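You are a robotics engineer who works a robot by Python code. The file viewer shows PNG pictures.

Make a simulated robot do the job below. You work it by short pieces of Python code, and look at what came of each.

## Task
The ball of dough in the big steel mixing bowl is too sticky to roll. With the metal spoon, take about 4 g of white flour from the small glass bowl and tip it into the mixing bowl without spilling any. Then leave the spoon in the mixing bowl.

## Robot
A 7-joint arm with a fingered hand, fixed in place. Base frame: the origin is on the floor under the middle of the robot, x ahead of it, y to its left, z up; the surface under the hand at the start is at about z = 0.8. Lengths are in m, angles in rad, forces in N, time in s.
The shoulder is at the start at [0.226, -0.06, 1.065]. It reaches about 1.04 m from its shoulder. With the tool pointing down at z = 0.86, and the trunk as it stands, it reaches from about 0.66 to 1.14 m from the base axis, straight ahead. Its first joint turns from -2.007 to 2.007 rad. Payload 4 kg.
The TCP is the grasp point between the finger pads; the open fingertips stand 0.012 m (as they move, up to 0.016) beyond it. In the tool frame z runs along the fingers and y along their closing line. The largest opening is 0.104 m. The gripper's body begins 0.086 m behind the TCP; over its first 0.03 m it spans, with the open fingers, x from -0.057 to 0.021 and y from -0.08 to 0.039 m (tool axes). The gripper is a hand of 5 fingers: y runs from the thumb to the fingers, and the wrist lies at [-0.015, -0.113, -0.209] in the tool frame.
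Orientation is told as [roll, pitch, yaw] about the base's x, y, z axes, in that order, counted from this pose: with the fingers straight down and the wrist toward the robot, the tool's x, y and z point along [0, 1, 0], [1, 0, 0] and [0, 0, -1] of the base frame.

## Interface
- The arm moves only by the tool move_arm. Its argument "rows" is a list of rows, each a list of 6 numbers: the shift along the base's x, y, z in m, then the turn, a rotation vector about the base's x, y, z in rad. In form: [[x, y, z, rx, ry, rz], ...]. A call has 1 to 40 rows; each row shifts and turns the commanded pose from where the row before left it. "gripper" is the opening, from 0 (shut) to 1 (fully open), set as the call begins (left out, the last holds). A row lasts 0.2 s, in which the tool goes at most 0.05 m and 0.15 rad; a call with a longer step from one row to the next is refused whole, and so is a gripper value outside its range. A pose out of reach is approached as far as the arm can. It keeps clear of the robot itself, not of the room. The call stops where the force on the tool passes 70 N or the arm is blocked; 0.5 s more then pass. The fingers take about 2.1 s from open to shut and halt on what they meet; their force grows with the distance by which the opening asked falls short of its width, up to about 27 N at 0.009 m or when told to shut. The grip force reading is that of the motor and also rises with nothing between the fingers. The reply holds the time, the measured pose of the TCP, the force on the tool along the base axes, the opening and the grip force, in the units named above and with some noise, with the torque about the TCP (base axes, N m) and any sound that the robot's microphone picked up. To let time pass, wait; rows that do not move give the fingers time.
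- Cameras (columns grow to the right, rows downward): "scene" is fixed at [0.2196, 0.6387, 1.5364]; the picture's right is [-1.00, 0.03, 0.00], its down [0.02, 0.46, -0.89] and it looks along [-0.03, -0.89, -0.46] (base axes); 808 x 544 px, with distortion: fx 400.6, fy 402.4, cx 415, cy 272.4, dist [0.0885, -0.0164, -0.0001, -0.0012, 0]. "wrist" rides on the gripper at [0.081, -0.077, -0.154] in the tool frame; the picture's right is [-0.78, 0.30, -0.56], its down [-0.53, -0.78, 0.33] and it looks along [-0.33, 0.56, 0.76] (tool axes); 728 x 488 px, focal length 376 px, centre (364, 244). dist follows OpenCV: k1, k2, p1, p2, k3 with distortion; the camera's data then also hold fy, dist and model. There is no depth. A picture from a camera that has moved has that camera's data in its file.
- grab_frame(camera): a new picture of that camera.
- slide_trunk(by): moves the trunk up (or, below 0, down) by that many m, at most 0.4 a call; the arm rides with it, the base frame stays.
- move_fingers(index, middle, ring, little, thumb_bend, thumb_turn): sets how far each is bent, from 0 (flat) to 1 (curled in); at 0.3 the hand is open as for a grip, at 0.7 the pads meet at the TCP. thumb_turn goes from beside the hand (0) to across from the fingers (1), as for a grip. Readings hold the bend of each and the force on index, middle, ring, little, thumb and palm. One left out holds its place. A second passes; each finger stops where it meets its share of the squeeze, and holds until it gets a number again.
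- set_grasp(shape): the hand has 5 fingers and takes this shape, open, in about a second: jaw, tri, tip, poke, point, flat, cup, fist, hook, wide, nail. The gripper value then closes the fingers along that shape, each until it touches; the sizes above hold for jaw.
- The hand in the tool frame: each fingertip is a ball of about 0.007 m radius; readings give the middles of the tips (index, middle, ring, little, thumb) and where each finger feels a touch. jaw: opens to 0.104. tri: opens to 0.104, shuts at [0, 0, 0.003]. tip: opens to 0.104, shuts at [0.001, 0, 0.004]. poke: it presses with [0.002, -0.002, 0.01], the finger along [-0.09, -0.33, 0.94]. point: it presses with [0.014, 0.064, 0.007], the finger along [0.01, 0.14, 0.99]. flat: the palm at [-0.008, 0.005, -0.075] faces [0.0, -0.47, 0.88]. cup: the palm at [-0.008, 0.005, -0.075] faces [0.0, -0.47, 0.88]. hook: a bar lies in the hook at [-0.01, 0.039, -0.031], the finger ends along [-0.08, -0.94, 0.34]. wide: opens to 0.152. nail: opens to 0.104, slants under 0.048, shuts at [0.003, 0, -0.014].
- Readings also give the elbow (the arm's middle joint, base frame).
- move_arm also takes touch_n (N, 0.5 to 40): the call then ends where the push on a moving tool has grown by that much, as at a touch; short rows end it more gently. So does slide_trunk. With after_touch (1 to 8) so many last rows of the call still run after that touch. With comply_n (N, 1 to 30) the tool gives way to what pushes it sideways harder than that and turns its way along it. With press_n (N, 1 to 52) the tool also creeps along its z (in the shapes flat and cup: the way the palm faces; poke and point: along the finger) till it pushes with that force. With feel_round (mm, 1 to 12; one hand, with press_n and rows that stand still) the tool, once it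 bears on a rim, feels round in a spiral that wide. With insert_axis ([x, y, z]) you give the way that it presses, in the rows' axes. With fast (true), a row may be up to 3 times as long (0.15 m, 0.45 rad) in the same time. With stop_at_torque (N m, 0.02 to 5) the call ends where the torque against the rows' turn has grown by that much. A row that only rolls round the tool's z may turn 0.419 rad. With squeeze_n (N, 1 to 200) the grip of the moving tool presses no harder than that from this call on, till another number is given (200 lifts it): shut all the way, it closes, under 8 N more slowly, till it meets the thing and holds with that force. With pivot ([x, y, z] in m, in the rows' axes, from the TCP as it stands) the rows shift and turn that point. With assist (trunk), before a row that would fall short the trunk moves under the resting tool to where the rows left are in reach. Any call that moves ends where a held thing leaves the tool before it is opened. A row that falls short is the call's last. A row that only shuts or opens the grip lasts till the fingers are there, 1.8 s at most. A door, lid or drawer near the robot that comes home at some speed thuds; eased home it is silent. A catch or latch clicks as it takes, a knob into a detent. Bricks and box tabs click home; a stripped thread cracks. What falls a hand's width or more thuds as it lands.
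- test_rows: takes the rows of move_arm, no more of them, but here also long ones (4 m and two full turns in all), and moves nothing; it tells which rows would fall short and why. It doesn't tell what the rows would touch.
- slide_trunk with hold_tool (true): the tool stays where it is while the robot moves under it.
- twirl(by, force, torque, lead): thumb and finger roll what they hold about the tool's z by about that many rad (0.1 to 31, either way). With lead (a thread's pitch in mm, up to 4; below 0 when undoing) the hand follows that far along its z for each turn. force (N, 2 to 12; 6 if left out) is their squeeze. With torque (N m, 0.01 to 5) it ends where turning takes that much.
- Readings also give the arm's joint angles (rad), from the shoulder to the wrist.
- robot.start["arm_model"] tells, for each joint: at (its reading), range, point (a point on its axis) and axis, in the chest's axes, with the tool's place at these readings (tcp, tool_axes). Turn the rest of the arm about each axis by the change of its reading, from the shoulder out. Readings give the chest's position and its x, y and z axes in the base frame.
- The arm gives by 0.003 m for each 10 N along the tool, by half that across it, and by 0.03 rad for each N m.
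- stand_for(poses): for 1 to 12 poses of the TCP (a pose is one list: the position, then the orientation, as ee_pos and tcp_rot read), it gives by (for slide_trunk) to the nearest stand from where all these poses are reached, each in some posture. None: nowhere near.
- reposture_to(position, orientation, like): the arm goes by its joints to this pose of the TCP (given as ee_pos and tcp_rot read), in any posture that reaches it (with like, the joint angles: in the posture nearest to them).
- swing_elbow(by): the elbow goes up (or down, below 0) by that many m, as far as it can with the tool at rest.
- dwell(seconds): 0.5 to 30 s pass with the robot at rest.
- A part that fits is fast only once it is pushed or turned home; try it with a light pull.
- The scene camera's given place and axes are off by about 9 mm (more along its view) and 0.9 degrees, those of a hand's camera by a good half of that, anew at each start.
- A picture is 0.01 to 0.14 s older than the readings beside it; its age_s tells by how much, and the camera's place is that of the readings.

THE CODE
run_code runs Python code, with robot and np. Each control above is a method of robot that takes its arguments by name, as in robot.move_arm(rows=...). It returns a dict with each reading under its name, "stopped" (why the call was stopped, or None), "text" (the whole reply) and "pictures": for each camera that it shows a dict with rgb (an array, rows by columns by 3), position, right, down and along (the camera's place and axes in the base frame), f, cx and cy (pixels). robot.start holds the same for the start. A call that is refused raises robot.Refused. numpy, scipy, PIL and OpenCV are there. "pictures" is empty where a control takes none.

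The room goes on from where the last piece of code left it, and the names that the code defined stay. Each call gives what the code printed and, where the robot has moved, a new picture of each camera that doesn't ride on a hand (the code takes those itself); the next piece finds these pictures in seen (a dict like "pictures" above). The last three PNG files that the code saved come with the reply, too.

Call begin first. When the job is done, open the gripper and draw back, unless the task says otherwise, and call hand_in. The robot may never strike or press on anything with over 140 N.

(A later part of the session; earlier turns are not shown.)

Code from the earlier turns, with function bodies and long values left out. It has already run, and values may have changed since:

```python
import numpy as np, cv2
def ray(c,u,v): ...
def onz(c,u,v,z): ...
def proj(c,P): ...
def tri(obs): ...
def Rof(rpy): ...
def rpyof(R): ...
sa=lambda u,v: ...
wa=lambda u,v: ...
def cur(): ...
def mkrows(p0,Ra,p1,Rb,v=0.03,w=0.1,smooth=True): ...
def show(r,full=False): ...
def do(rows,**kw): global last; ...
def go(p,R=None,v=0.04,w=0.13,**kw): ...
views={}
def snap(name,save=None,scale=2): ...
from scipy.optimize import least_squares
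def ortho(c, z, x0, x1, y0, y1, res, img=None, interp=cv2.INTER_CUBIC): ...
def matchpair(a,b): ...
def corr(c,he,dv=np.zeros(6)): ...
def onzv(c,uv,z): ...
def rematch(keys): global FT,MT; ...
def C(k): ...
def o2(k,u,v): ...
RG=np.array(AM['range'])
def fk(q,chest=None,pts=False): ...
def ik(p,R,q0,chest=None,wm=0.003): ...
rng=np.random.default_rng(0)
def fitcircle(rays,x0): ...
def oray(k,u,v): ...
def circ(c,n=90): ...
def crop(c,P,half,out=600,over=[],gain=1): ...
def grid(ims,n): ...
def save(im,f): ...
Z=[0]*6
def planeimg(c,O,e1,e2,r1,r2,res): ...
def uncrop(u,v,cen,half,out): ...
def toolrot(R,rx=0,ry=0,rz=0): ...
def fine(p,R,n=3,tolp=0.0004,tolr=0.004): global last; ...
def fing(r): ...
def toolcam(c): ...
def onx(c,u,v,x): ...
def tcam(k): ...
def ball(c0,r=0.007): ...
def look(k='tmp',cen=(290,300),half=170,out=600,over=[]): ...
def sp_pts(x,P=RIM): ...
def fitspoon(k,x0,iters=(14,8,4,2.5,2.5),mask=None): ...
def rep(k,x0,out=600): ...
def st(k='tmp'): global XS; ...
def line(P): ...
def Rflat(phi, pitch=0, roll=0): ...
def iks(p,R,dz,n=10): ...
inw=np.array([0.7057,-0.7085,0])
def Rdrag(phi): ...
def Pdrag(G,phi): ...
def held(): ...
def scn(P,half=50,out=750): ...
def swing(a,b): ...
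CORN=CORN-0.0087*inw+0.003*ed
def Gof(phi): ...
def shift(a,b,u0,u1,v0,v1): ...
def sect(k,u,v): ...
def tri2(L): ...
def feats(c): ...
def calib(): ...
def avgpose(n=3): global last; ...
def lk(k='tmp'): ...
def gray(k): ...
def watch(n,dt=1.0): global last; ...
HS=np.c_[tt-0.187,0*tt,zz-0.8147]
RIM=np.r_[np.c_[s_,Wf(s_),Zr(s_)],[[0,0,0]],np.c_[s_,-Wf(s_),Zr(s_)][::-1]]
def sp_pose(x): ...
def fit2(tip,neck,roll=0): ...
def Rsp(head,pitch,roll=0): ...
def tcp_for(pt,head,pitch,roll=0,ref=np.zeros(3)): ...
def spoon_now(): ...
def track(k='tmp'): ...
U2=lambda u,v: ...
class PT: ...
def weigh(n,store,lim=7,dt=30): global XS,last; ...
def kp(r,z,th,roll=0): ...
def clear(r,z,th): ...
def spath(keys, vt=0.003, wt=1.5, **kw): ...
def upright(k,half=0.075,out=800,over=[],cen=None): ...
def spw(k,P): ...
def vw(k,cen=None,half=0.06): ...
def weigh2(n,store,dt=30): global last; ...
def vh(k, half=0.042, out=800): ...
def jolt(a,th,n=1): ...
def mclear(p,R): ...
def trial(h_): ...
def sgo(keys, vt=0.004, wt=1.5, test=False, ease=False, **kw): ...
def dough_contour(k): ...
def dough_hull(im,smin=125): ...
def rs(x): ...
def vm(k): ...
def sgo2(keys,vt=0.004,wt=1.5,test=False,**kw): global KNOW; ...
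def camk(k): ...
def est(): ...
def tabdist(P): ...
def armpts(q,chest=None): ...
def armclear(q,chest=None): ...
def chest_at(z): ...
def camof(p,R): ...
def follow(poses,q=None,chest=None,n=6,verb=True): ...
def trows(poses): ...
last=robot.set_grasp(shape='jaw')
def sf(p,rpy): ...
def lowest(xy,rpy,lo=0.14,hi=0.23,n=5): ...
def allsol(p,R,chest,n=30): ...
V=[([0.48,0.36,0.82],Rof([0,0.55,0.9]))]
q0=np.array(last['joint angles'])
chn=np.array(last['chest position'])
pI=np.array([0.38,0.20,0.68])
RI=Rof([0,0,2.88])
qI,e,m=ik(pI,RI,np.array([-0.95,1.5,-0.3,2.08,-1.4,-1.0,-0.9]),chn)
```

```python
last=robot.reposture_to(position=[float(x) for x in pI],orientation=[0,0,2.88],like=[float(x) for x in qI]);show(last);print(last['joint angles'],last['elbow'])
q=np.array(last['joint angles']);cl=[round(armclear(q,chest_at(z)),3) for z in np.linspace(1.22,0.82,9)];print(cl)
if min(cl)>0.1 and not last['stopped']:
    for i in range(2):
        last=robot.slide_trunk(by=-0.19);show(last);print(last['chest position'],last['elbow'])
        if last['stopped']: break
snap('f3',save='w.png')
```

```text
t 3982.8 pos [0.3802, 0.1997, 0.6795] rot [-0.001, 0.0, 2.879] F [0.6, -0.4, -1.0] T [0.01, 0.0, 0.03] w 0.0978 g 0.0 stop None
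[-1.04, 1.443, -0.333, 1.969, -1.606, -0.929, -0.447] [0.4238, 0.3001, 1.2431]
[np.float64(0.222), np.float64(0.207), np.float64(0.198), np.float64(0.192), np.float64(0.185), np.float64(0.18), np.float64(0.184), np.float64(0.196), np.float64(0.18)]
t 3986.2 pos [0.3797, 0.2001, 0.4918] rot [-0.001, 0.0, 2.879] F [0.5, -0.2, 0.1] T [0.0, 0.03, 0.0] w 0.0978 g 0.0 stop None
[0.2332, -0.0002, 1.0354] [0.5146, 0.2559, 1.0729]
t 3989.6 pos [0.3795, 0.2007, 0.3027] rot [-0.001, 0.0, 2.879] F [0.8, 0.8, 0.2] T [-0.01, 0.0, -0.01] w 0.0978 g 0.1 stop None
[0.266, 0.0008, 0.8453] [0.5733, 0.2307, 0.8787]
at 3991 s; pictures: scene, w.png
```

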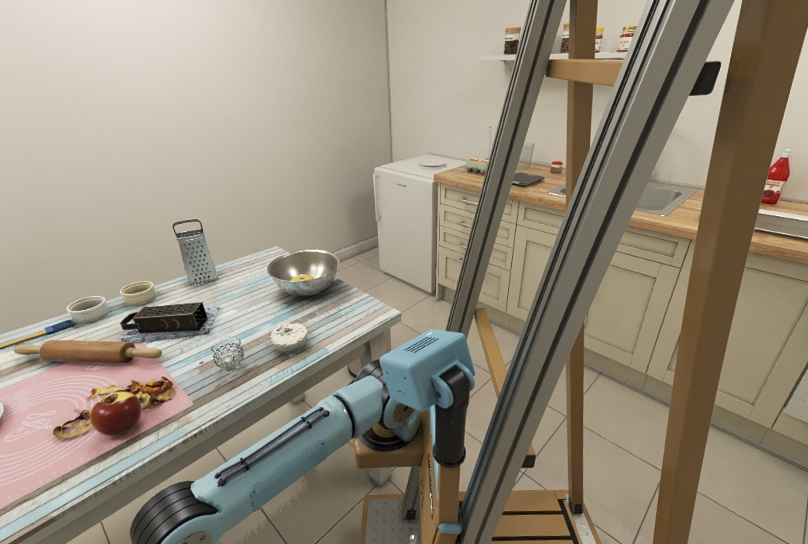

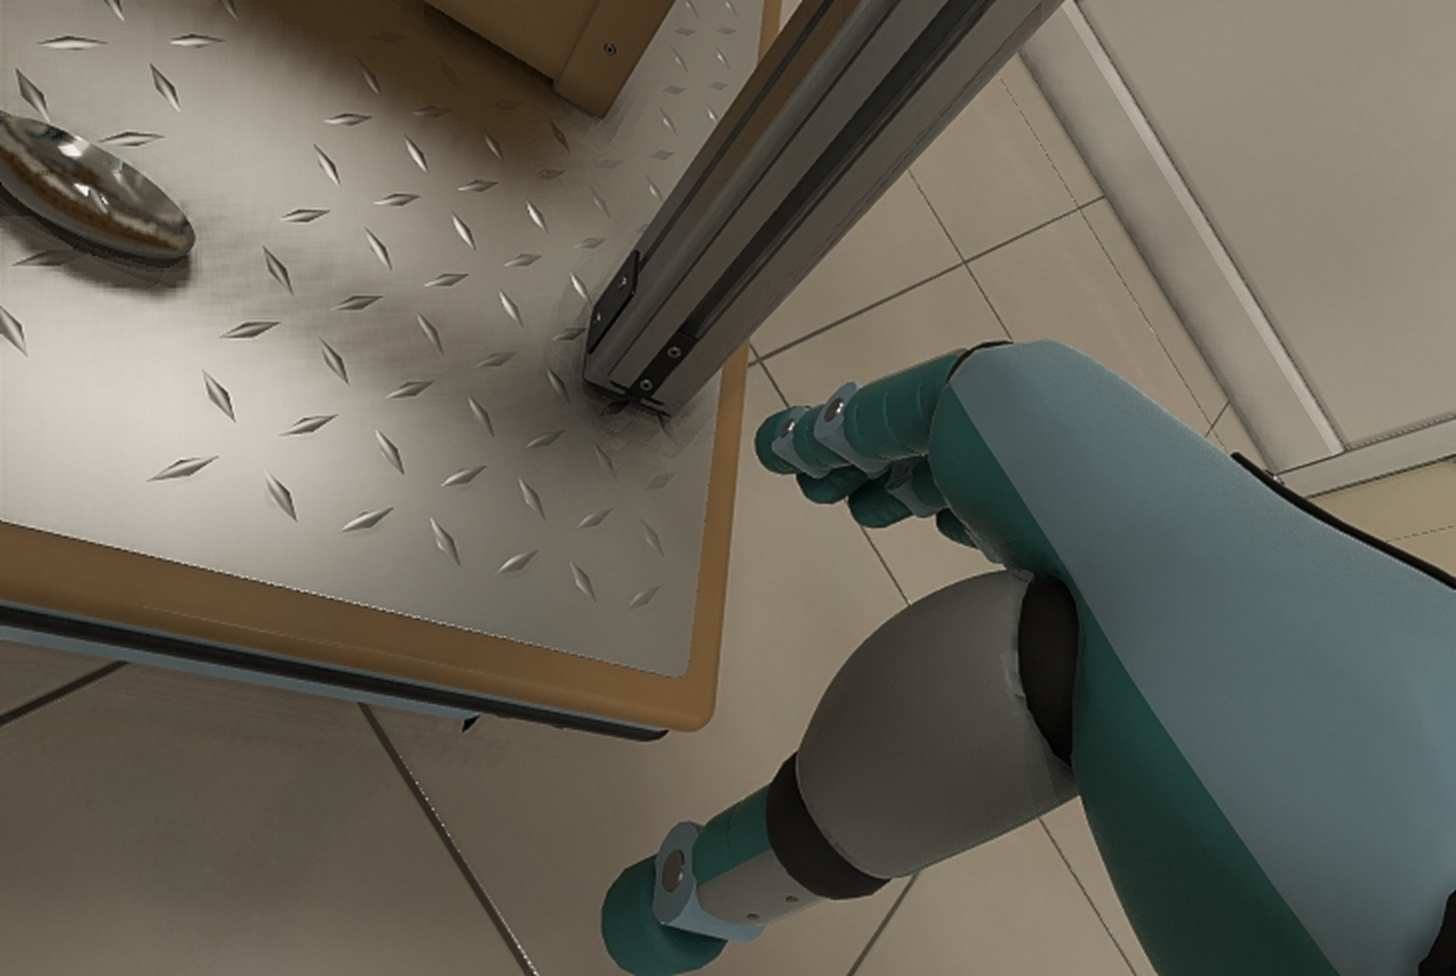

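```python
V=[([0.33,0.0,0.27],Rof([0,0,2.88])),([0.27,-0.04,0.225],Rof([0,0,2.88]))]
follow(V);trows(V)
go(*V[0],v=0.025);print(last['joint angles'],last['elbow'],armclear(np.array(last['joint angles'])));snap('f4',save='w.png')
if armclear(np.array(last['joint angles']))>0.05:
    go(*V[1],v=0.02);print(last['joint angles'],last['elbow'],armclear(np.array(last['joint angles'])));snap('f5',save='w2.png')
```

```text
[0.33 0.   0.27] q [-0.62  1.68 -0.19  2.28 -1.18 -0.73 -1.38] err 0.0 margin 0.29 table 0.111 elbow [0.61 0.18 0.76]
[ 0.27  -0.04   0.225] q [-0.61  1.9  -0.18  2.22 -1.   -0.81 -1.59] err 0.0 margin 0.29 table 0.111 elbow [0.59 0.16 0.67]
every row is in reach
t 3996.2 pos [0.3313, -0.0015, 0.2677] rot [-0.001, 0.0, 2.877] F [0.3, -0.5, -0.1] T [0.01, 0.01, -0.06] w 0.0978 g 0.1 stop None
[-0.597, 1.686, -0.178, 2.272, -1.169, -0.705, -1.405] [0.6135, 0.1682, 0.7583] 0.10213317831563977
t 4000.7 pos [0.2685, -0.0401, 0.2251] rot [-0.001, 0.0, 2.879] F [-0.7, -0.1, -0.2] T [0.01, -0.02, -0.03] w 0.0978 g 0.1 stop None
[-0.614, 1.904, -0.173, 2.222, -0.99, -0.812, -1.592] [0.5871, 0.1587, 0.6712] 0.11405674043850035
at 4002 s; pictures: scene, w.png, w2.png
```

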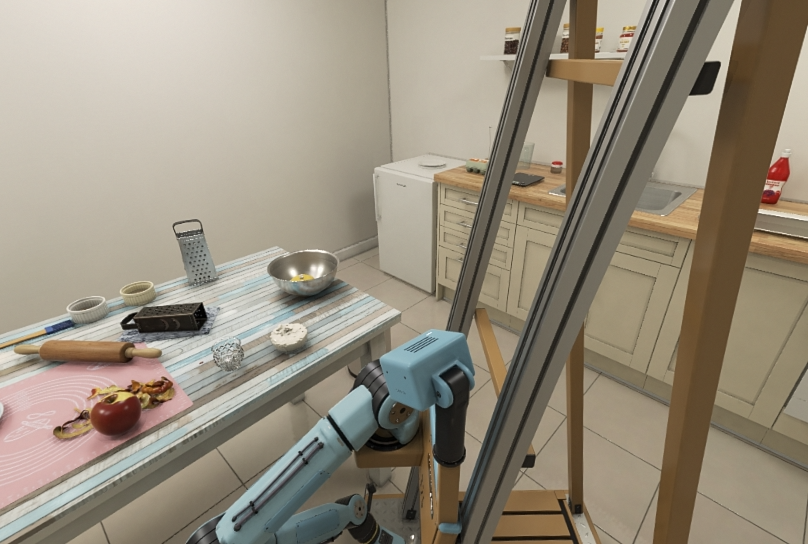

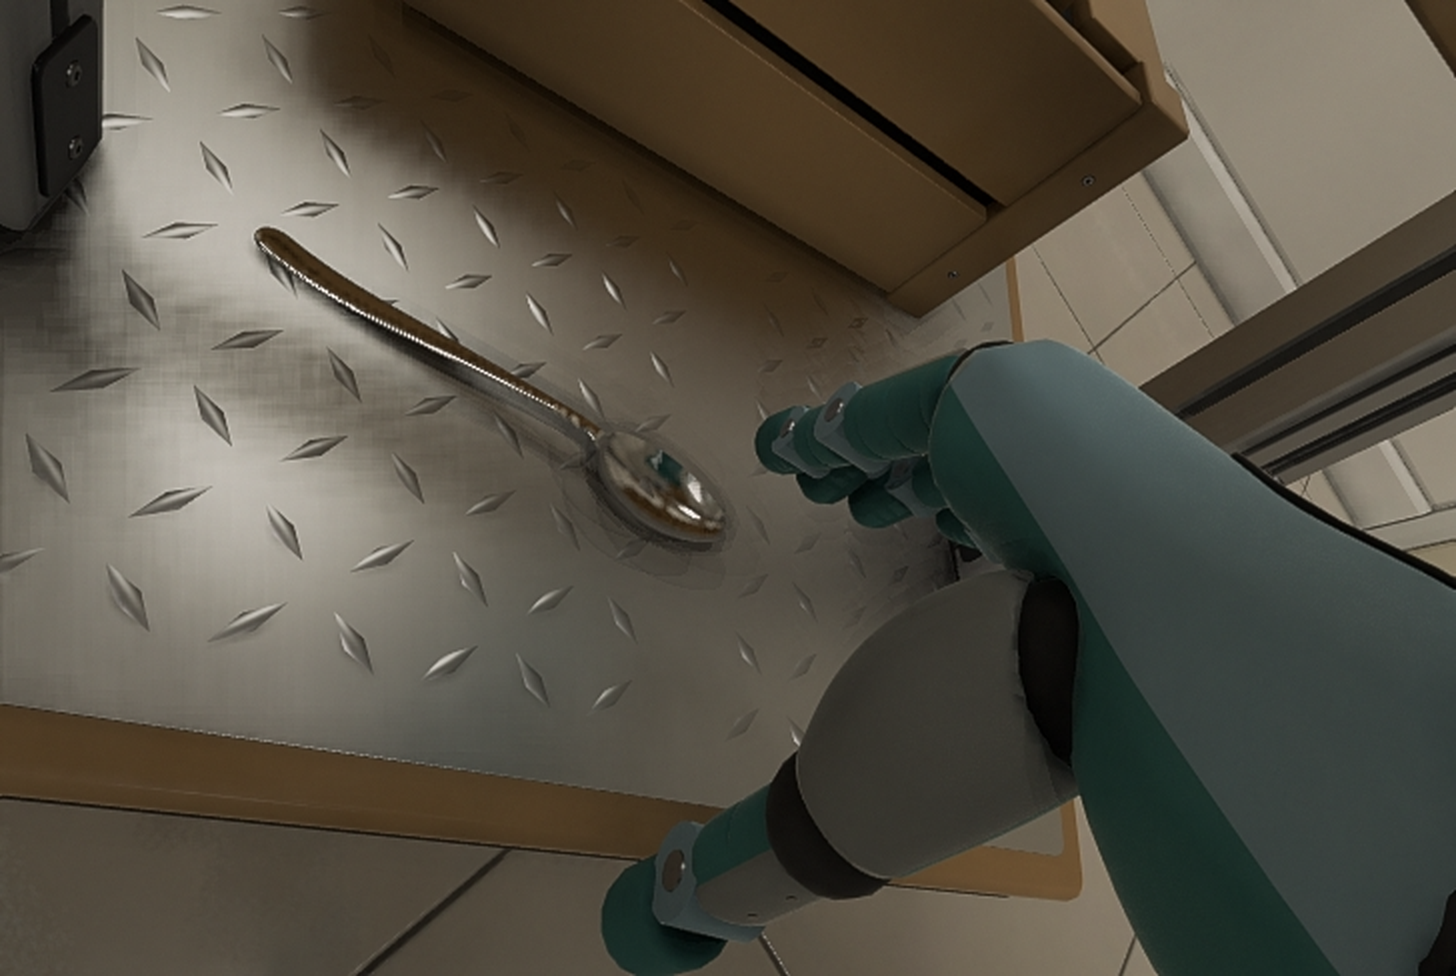

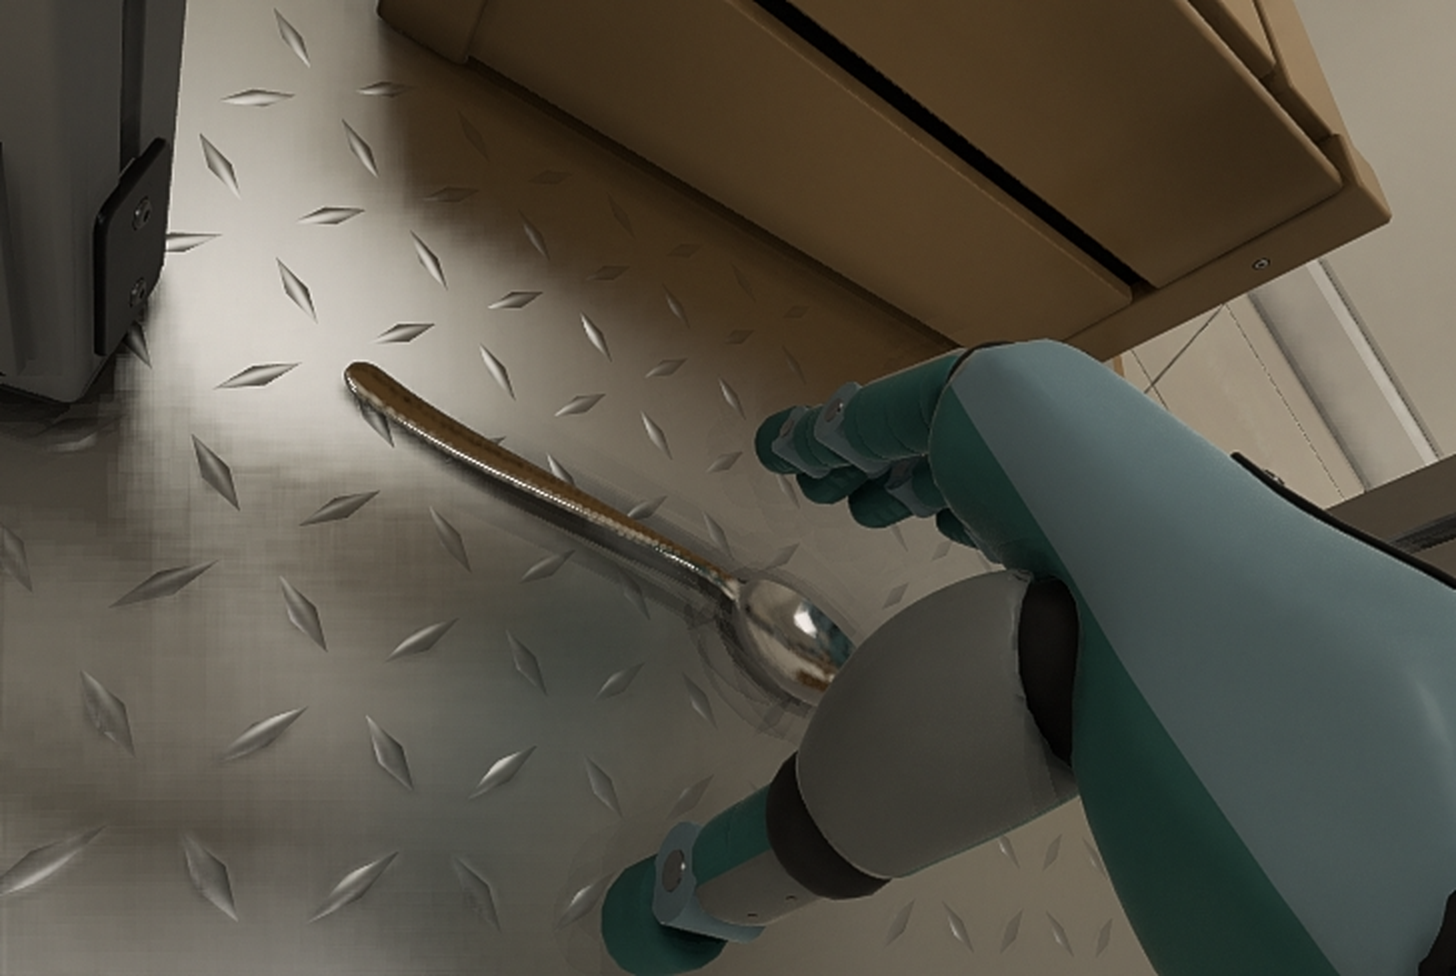

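```python
c3,c4,c5=C('f3'),C('f4'),C('f5')
h=lambda u:((u[0]+0.5)/2-0.5,(u[1]+0.5)/2-0.5)
zz=[]
for a,b in [((177,230),(257,376)),((310,209),(405,333)),((247,339),(339,508)),((95,379),(163,583)),((313,447),(422,640)),((170,502),(266,734)),((413,191),(516,300)),((383,555),(504,769)),((468,282),(579,404))]:
    P,r=tri([(c4,*h(a)),(c5,*h(b))]);print(P.round(4),r.round(4));zz.append(P[2])
print('plate',np.mean(zz))
for n_,o in [('end',[(c4,(258,231)),(c5,(348,367))]),('neck',[(c4,(603,441)),(c5,(742,590))]),('tip',[(c4,(722,532)),(c3,(193,252))])]:
    P,r=tri([(c,*h(u)) for c,u in o]);print(n_,P.round(4),r.round(4))
P,r=tri([(c3,*h((688,677))),(c4,*h((1063,853)))]);print('plate corner',P.round(4),r)
P,r=tri([(c3,*h((610,48))),(c4,*h((952,274))) ]);print('screw',P.round(4),r)
save(grid([crop(c4,h((660,480)),50,800),crop(c5,h((740,600)),70,800)],2),'c.png')
p,R=cur()
for z in (0.19,0.185,0.18,0.175,0.17,0.16): print(z,end=' ');trows([([0.225,-0.05,z],R)])
```

```text
[ 0.2142 -0.1592  0.1624] [0.0002 0.0002]
[ 0.1841 -0.1293  0.1617] [0.0003 0.0003]
[ 0.2429 -0.1301  0.1622] [0. 0.]
[ 0.2718 -0.1592  0.162 ] [0.0001 0.0001]
[ 0.2728 -0.1014  0.1651] [0.0003 0.0003]
[ 0.3012 -0.1294  0.1641] [0.0009 0.0009]
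[ 0.1566 -0.1011  0.1632] [0.0003 0.0003]
[ 0.3007 -0.072   0.1635] [0.0002 0.0002]
[ 0.1838 -0.0719  0.1604] [0.0004 0.0004]
plate 0.16272381303042668
end [ 0.2017 -0.1401  0.1616] [0.0002 0.0002]
neck [ 0.2374 -0.0097  0.1745] [0.0012 0.0012]
tip [0.2603 0.0442 0.1796] [0.0011 0.0011]
plate corner [0.3597 0.2612 0.1688] [0.0007 0.0007]
screw [0.0812 0.1561 0.2094] [0.0005 0.0005]
0.19 every row is in reach
0.185 would fall short: row 1 (row 1: the arm would meet the robot's body; short by 0.01 m and 0.0 rad; no clear posture reaches the last pose from here; with assist the robot looks for a place from which the rows are in reach)
0.18 would fall short: row 1 (row 1: the arm would meet the robot's body; short by 0.011 m and 0.0 rad; no clear posture reaches the last pose from here; with assist the robot looks for a place from which the rows are in reach)
0.175 would fall short: row 1 (row 1: the arm would meet the robot's body; short by 0.02 m and 0.0 rad; no clear posture reaches the last pose from here; with assist the robot looks for a place from which the rows are in reach)
0.17 would fall short: row 1 (row 1: the arm would meet the robot's body; short by 0.024 m and 0.0 rad; no clear posture reaches the last pose from here; with assist the robot looks for a place from which the rows are in reach)
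0.16 would fall short: row 1 (row 1: the arm would meet the robot's body; short by 0.037 m and 0.0 rad; no clear posture reaches the last pose from here; with assist the robot looks for a place from which the rows are in reach)
at 4006 s; pictures: scene, c.png
```

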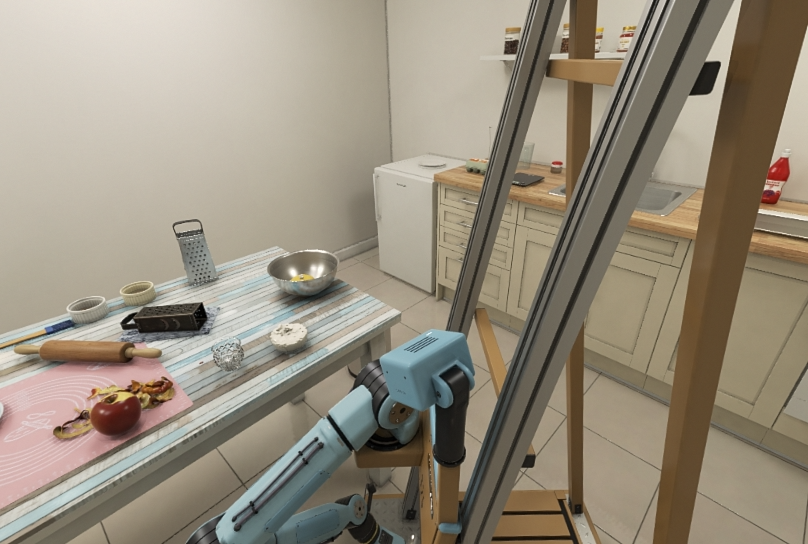

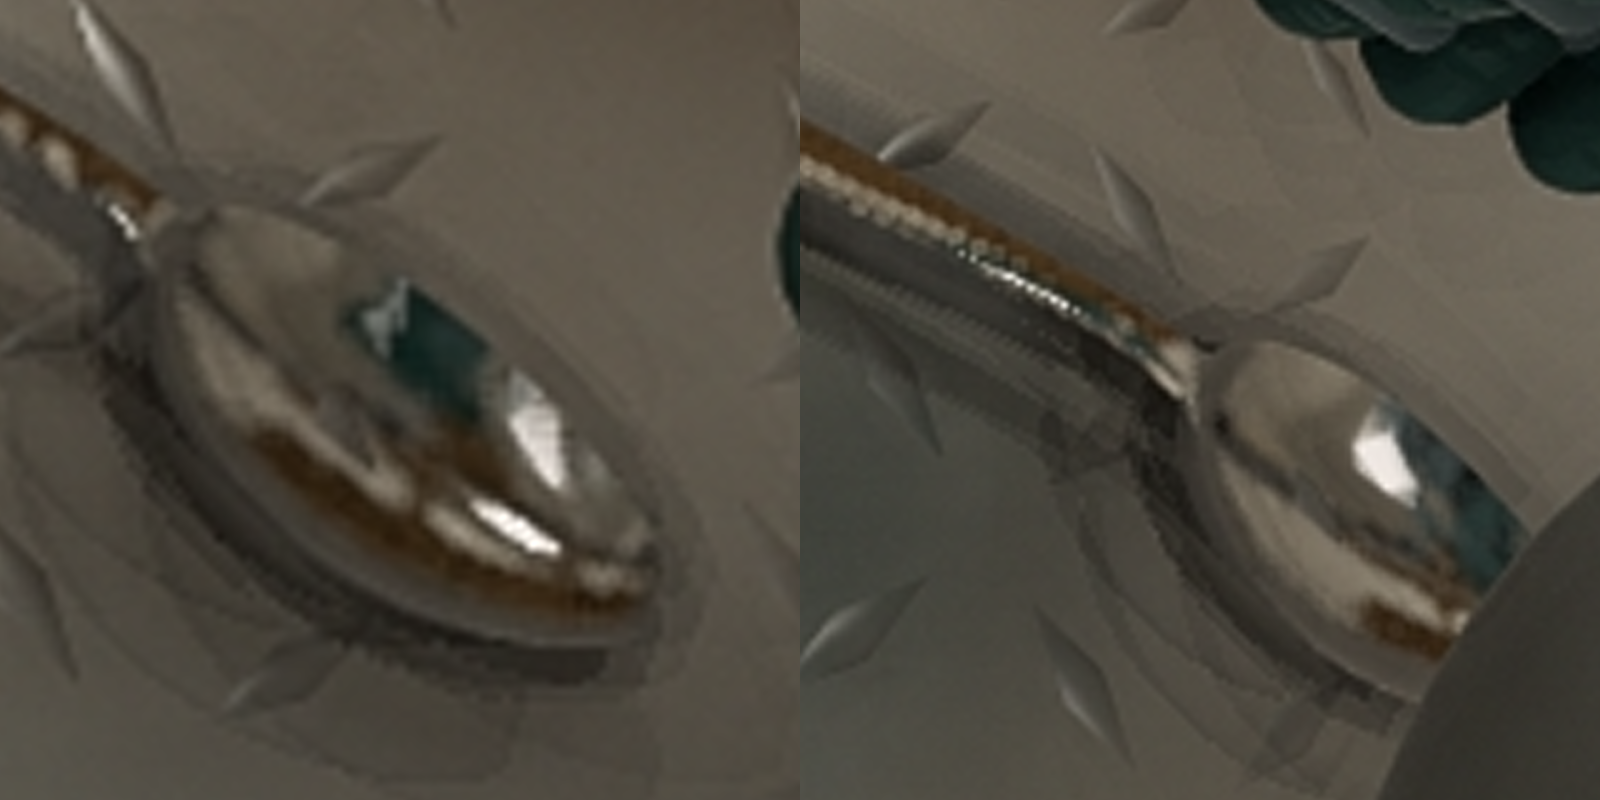

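```python
def lowrow(xy,R,lo=0.15,hi=0.215,n=6):
    p0,Ra=cur()
    def ok(z):
        rows=mkrows(p0,Ra,np.array([*xy,0.22]),R,1,1,False)+[[0,0,z-0.22,0,0,0]]
        return robot.test_rows(rows=[[float(x) for x in r] for r in rows])['text'].startswith('every')
    if not ok(hi): return None
    for i in range(n):
        m=(lo+hi)/2
        if ok(m): hi=m
        else: lo=m
    return round(hi,4)
RG0=Rof([0,0,2.85]);XY=(0.23,-0.035)
print('jaw',lowrow(XY,RG0))
for sh,gs in [('nail',[1,0.35,0.2]),('tri',[0.2]),('wide',[1])]:
    last=robot.set_grasp(shape=sh)
    for g in gs:
        do([Z]*9,gripper=g,squeeze_n=5);F=np.array(last['fingertips']);print(sh,g,last['grip_width'],F[[0,1,4]].tolist(),'lowest',lowrow(XY,RG0))
```

```text
jaw 0.1855
nail 1 0.0985 [[-0.0002, 0.0587, 0.0014], [-0.0091, -0.0027, -0.0471], [0.0004, -0.0594, 0.0007]] lowest 0.1835
nail 0.35 0.0364 [[0.0018, 0.0245, -0.0145], [-0.0097, -0.0034, -0.0479], [0.0009, -0.0257, -0.0155]] lowest 0.1744
nail 0.2 0.021 [[0.0029, 0.0179, -0.0138], [-0.0094, -0.0028, -0.0467], [0.002, -0.0177, -0.0144]] lowest 0.1744
tri 0.2 0.0219 [[0.0083, 0.0169, 0.0036], [-0.0079, 0.0168, 0.0039], [0.0, -0.0179, 0.003]] lowest 0.1866
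wide 1 0.1513 [[0.0067, 0.0837, -0.0138], [-0.011, 0.0836, -0.0133], [0.0005, -0.0839, -0.0144]] lowest 0.1744
at 4028 s; pictures: scene
```

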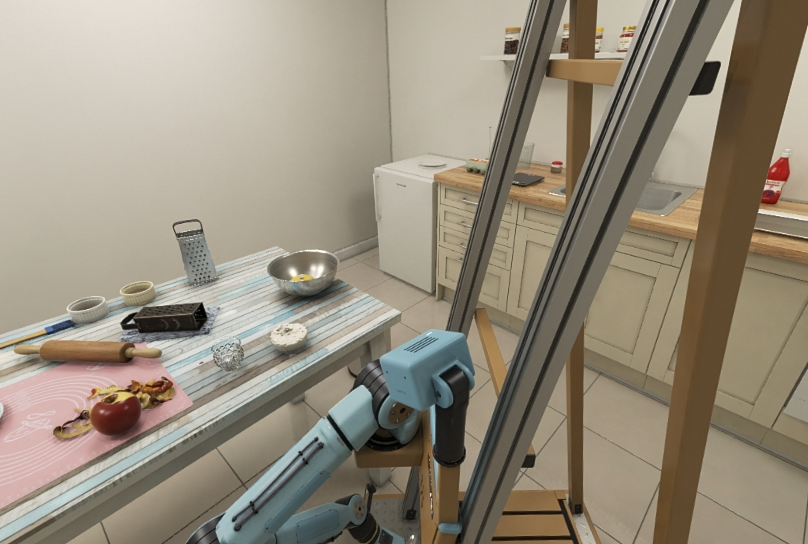

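```python
PATH=[]
for g in [0.9,0.8,0.7,0.6,0.5,0.4,0.3,0.2,0.15,0.1,0.05,0.0]:
    do([Z]*4,gripper=g,squeeze_n=5);F=np.array(last['fingertips']);PATH.append((g,F));print(g,last['grip_width'],F.tolist(),last['bend'])
snap('shut',save='w.png')
do([Z]*10,gripper=1)
```

```text
0.9 0.1378 [[0.0058, 0.075, -0.0081], [-0.0112, 0.0764, -0.0071], [-0.0278, 0.0757, -0.0103], [-0.0439, 0.0713, -0.0297], [-0.0002, -0.075, -0.0078]] [0.2, 0.21, 0.19, 0.1, 0.0, 1.0]
0.8 0.1226 [[0.0055, 0.0673, -0.0028], [-0.0112, 0.0679, -0.0009], [-0.028, 0.0682, -0.0048], [-0.0437, 0.0662, -0.0251], [0.0013, -0.0693, -0.0033]] [0.26, 0.26, 0.24, 0.18, 0.0, 0.98]
0.7 0.1063 [[0.0057, 0.0602, 0.0018], [-0.0115, 0.0602, 0.0028], [-0.0274, 0.061, -0.0008], [-0.0428, 0.0551, -0.0184], [0.0003, -0.0607, 0.0009]] [0.29, 0.29, 0.29, 0.32, 0.35, 0.97]
0.6 0.0884 [[0.0058, 0.0519, 0.0033], [-0.0099, 0.0534, 0.004], [-0.0275, 0.0539, 0.0001], [-0.0432, 0.0507, -0.0157], [0.0005, -0.0539, 0.0031]] [0.36, 0.35, 0.35, 0.37, 0.36, 0.98]
0.5 0.0758 [[0.0059, 0.0447, 0.0042], [-0.0108, 0.0453, 0.0039], [-0.0273, 0.0461, -0.0013], [-0.043, 0.0477, -0.014], [-0.0004, -0.047, 0.0032]] [0.4, 0.41, 0.41, 0.41, 0.42, 0.99]
0.4 0.0608 [[0.0063, 0.0369, 0.0045], [-0.0101, 0.039, 0.0042], [-0.0276, 0.0372, -0.0004], [-0.0427, 0.0397, -0.0117], [0.0004, -0.038, 0.0029]] [0.46, 0.47, 0.46, 0.47, 0.47, 1.0]
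0.3 0.046 [[0.0063, 0.0297, 0.0046], [-0.0107, 0.03, 0.0039], [-0.0271, 0.0295, -0.0003], [-0.0429, 0.0326, -0.0127], [-0.0003, -0.0304, 0.0021]] [0.52, 0.52, 0.53, 0.52, 0.52, 1.0]
0.2 0.0316 [[0.0062, 0.0231, 0.0034], [-0.011, 0.0221, 0.0046], [-0.0272, 0.0232, -0.0003], [-0.0433, 0.0258, -0.0111], [-0.0005, -0.0235, 0.0024]] [0.58, 0.58, 0.58, 0.58, 0.58, 1.0]
0.15 0.0238 [[0.0063, 0.018, 0.0043], [-0.0107, 0.0188, 0.0042], [-0.0268, 0.0189, -0.0004], [-0.0428, 0.0215, -0.0124], [0.0004, -0.0189, 0.0034]] [0.62, 0.61, 0.61, 0.61, 0.61, 1.0]
0.1 0.0155 [[0.005, 0.0146, 0.0039], [-0.0118, 0.0147, 0.004], [-0.0274, 0.0153, 0.0004], [-0.043, 0.0182, -0.0117], [0.0001, -0.015, 0.0034]] [0.64, 0.64, 0.65, 0.64, 0.65, 1.0]
0.05 0.0095 [[0.0062, 0.0109, 0.0042], [-0.0114, 0.0112, 0.0039], [-0.0269, 0.0119, -0.0006], [-0.0423, 0.0138, -0.0123], [-0.0002, -0.0113, 0.003]] [0.67, 0.67, 0.67, 0.67, 0.66, 1.0]
0.0 0.0001 [[0.0074, 0.0036, 0.0049], [-0.011, 0.0026, 0.0041], [-0.0269, 0.0039, 0.0], [-0.0424, 0.005, -0.0123], [-0.0006, -0.0049, 0.0029]] [0.7, 0.71, 0.71, 0.71, 0.7, 1.0]
at 4050 s; pictures: scene, w.png
```

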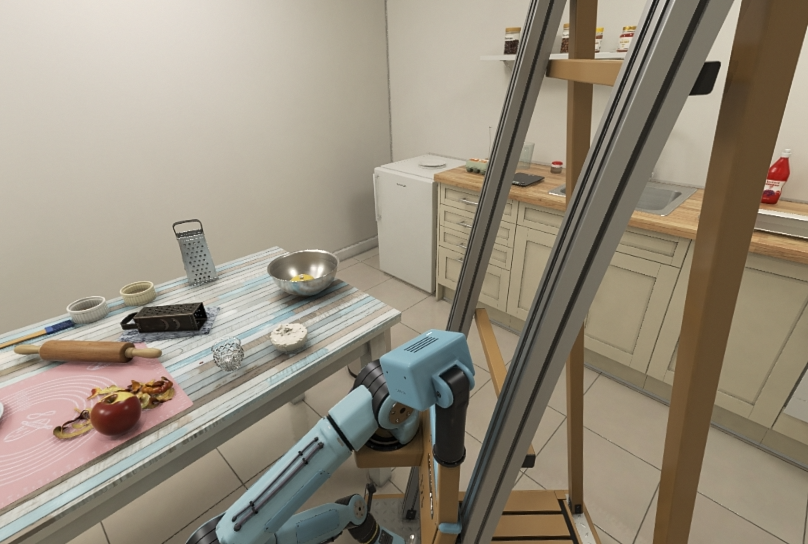

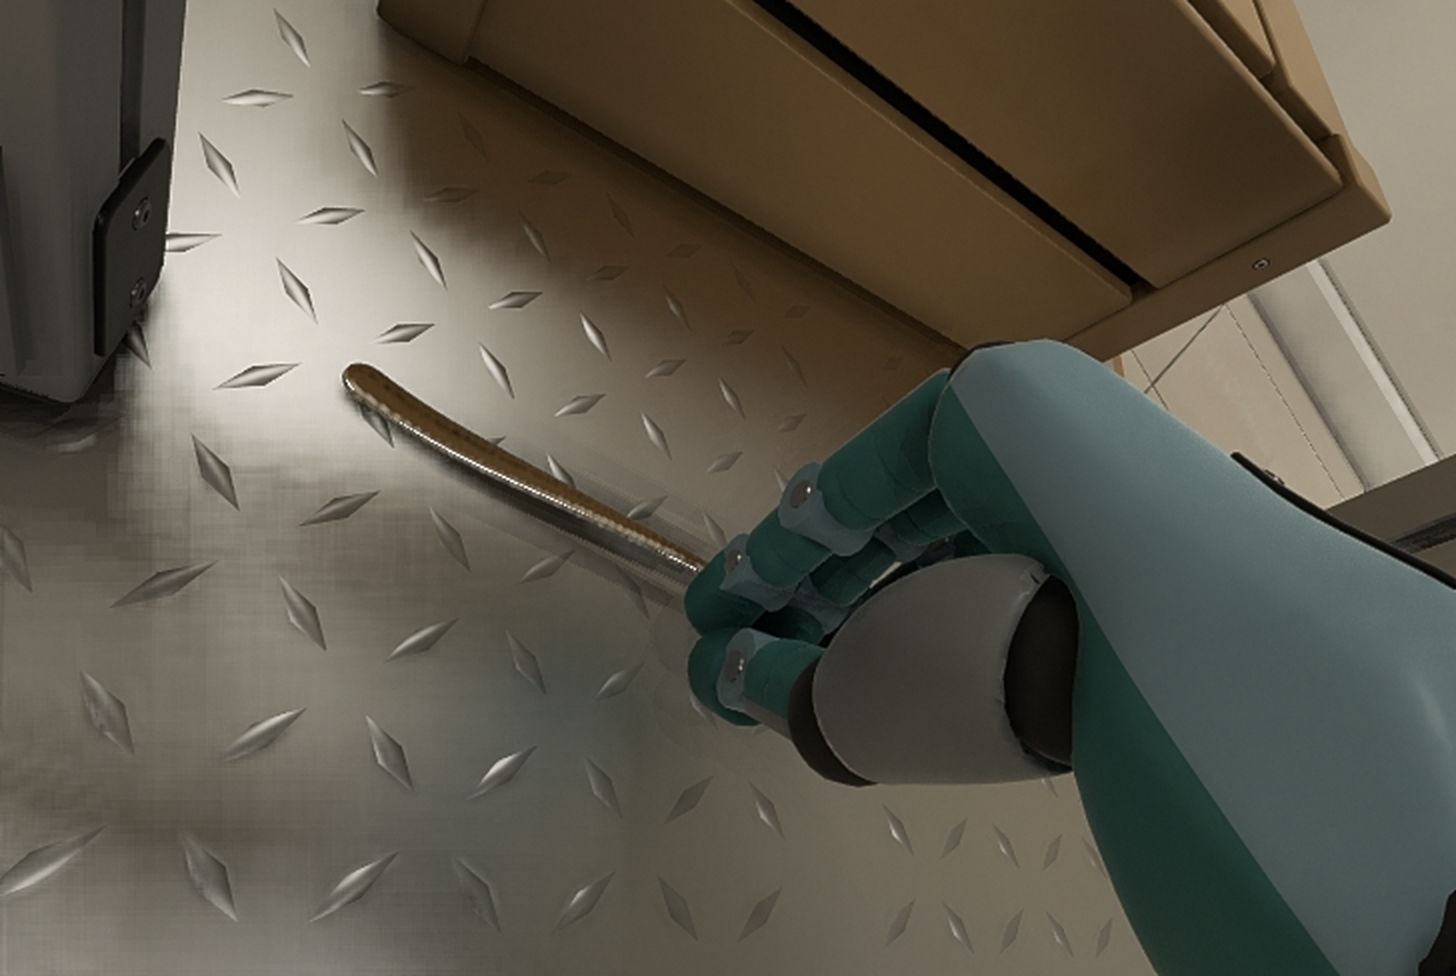

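```python
ims=[]
for k,p,rpy in [('e1',[0.29,-0.075,0.205],[0,0,2.85]),('e2',[0.20,-0.04,0.205],[0,0,2.85]),('e3',[0.25,0.02,0.215],[0,0,2.2]),('e4',[0.232,-0.040,0.20],[0,0,2.85])]:
    t=trows([(p,Rof(rpy))])
    if t.startswith('every'):
        go(p,rpy,v=0.015,w=0.08);last=robot.dwell(seconds=0.5);snap(k);ims.append(np.clip(views[k]['rgb']*1.5,0,255).astype(np.uint8));print(armclear(np.array(last['joint angles'])))
save(grid([cv2.resize(i,None,fx=1.25,fy=1.25,interpolation=cv2.INTER_CUBIC) for i in ims],2),'n0.png')
```

```text
every row is in reach
t 4051.4 pos [0.2913, -0.0736, 0.2044] rot [0.0, -0.003, 2.86] F [0.5, -0.4, 0.4] T [0.02, -0.01, 0.01] w 0.1517 g 0.1 stop None
0.07357376723176508
would fall short: row 1 (row 1: the arm would meet the robot's body; short by 0.012 m and 0.0 rad; the last pose is in reach with the trunk moved by -0.05 m; with assist the robot looks for a place from which the rows are in reach)
every row is in reach
t 4054.8 pos [0.248, 0.0196, 0.2148] rot [0.005, 0.003, 2.2] F [0.2, 0.1, 0.1] T [-0.03, 0.02, 0.02] w 0.1517 g 0.1 stop None
0.015555674856853247
every row is in reach
t 4058.3 pos [0.2332, -0.0411, 0.199] rot [-0.005, -0.003, 2.84] F [-0.6, -0.7, 0.3] T [0.01, -0.01, 0.01] w 0.1517 g 0.0 stop None
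0.029496766278249528
at 4059 s; pictures: scene, n0.png
```

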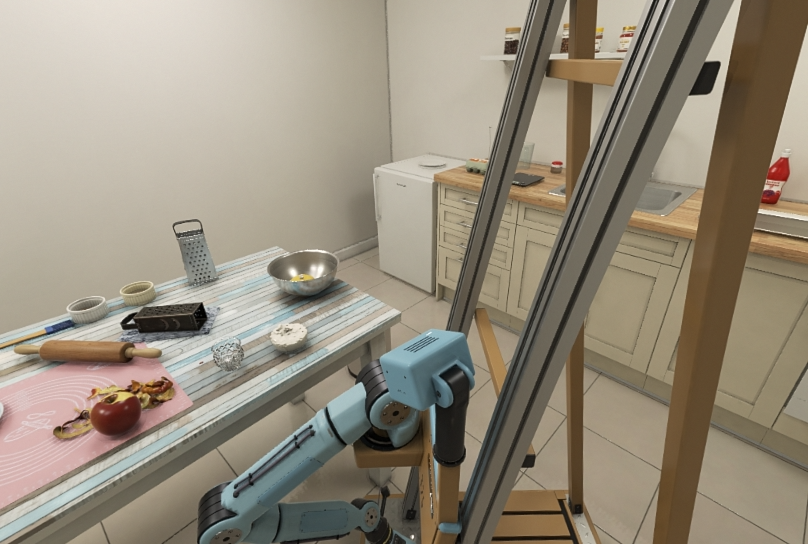

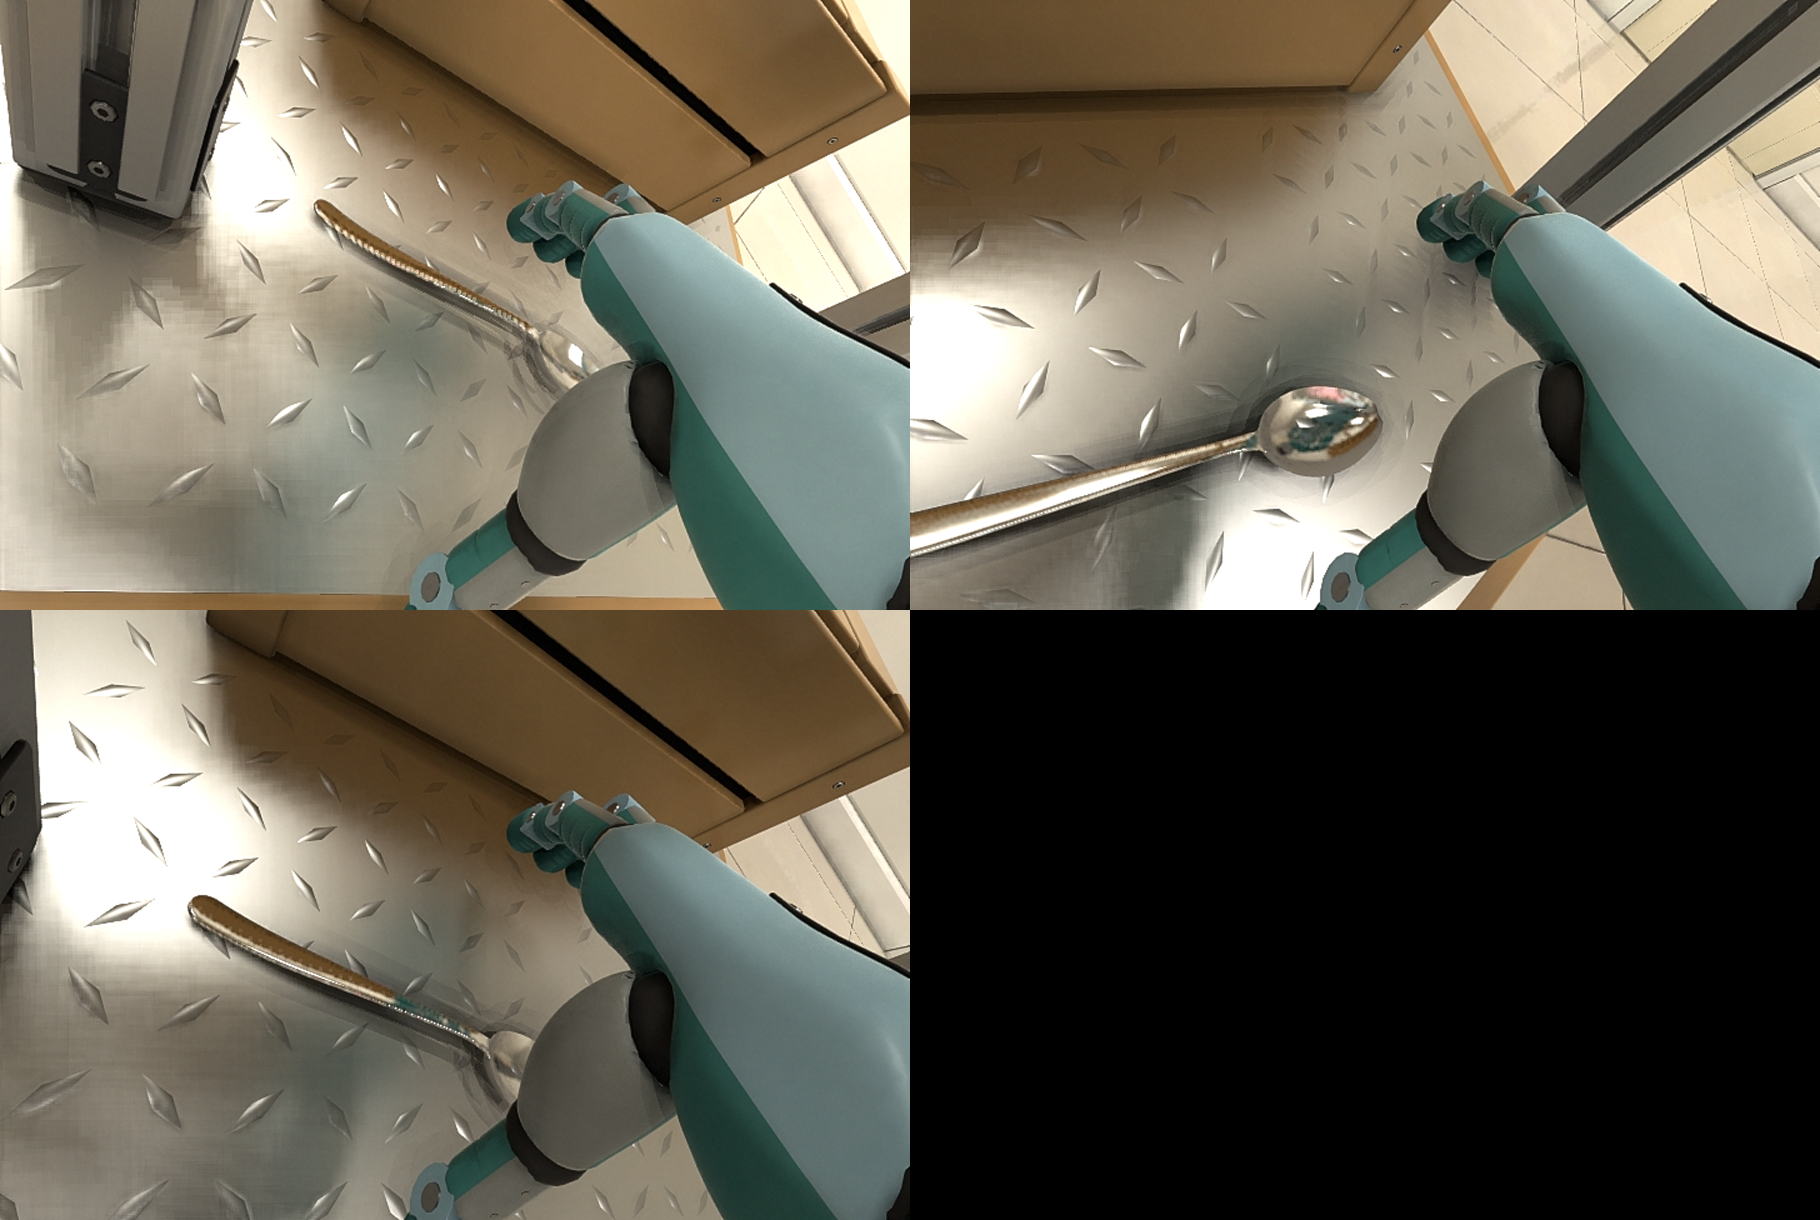

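```python
q=np.array(last['joint angles']);print(q,last['elbow'],last['chest position']);A,r=armpts(q);d=tabdist(A)-r;i=d.argmin();print(A[i].round(3),d[i])
print('elbow out of table edge',-(np.array(last['elbow'])[:2]-np.array(CORN)[:2])@np.array(inw)[:2])
g=lambda u,ox=0,oy=0:((u[0]-ox+0.5)/1.25-0.5,(u[1]-oy+0.5)/1.25-0.5)
ce1,ce3,ce4=C('e1'),C('e3'),C('e4')
O=[(c4,h((258,231)),0),(c5,h((347,367)),0),(ce1,g((316,202)),0),(ce4,g((191,899),0,610),0),
   (c4,h((603,441)),-2),(c5,h((742,590)),-2),(ce1,g((534,333)),-2),(ce3,g((1259,439),910),-2),(ce4,g((488,1041),0,610),-2),
   (c4,h((723,530)),-1),(c3,h((193,248)),-1),(ce3,g((1381,416),910),-1)]
def spl(x,P): return P@Rsp(x[3],x[4]).T+x[:3]
def rs(x): return np.concatenate([proj(c,spl(x,HS[[j]]))[0]-u for c,u,j in O])
f=least_squares(rs,[0.258,0.042,0.175,73,3]);XP=f.x;print(XP.round(4),f.fun.round(1));print(spl(XP,HS).round(4))
ims=[]
for c,cen in [(ce1,(350,230)),(ce3,(250,350)),(ce4,(290,310)),(c4,(250,200))]:
    cc=dict(c);cc['rgb']=np.clip(c['rgb']*1.4,0,255).astype(np.uint8);ims.append(crop(cc,cen,160,800,[spl(XP,HS),spl(XP,RIM)]))
save(grid(ims,2),'n0.png')
```

```text
[-0.354  1.983 -0.075  2.171 -0.824 -0.641 -1.89 ] [0.6159, 0.0657, 0.6434] [0.2671, 0.0007, 0.8464]
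[0.617 0.068 0.641] 0.029496766278249528
elbow out of table edge 0.10203405276200005
[ 0.2594  0.0416  0.1823 73.9505  4.132 ] [-0.3 -2.   1.5  1.2  0.5  0.6  3.1  0.4 -3.3 -3.5 -2.8  2.7  3.4  4.5 -0.3 -0.9 -0.4  4.6 -0.6 -3.1 -4.7 -1.6 -2.1 -5.6]
[[ 0.2073 -0.1393  0.1713]
 [ 0.2106 -0.1279  0.17  ]
 [ 0.2129 -0.1202  0.1701]
 [ 0.2156 -0.1105  0.1709]
 [ 0.2184 -0.1007  0.1724]
 [ 0.2212 -0.091   0.1741]
 [ 0.2263 -0.0734  0.1777]
 [ 0.2325 -0.0518  0.1826]
 [ 0.2381 -0.0324  0.1857]
 [ 0.2403 -0.0246  0.1859]
 [ 0.2425 -0.017   0.1842]
 [ 0.2594  0.0416  0.1823]]
at 4059 s; pictures: n0.png
```

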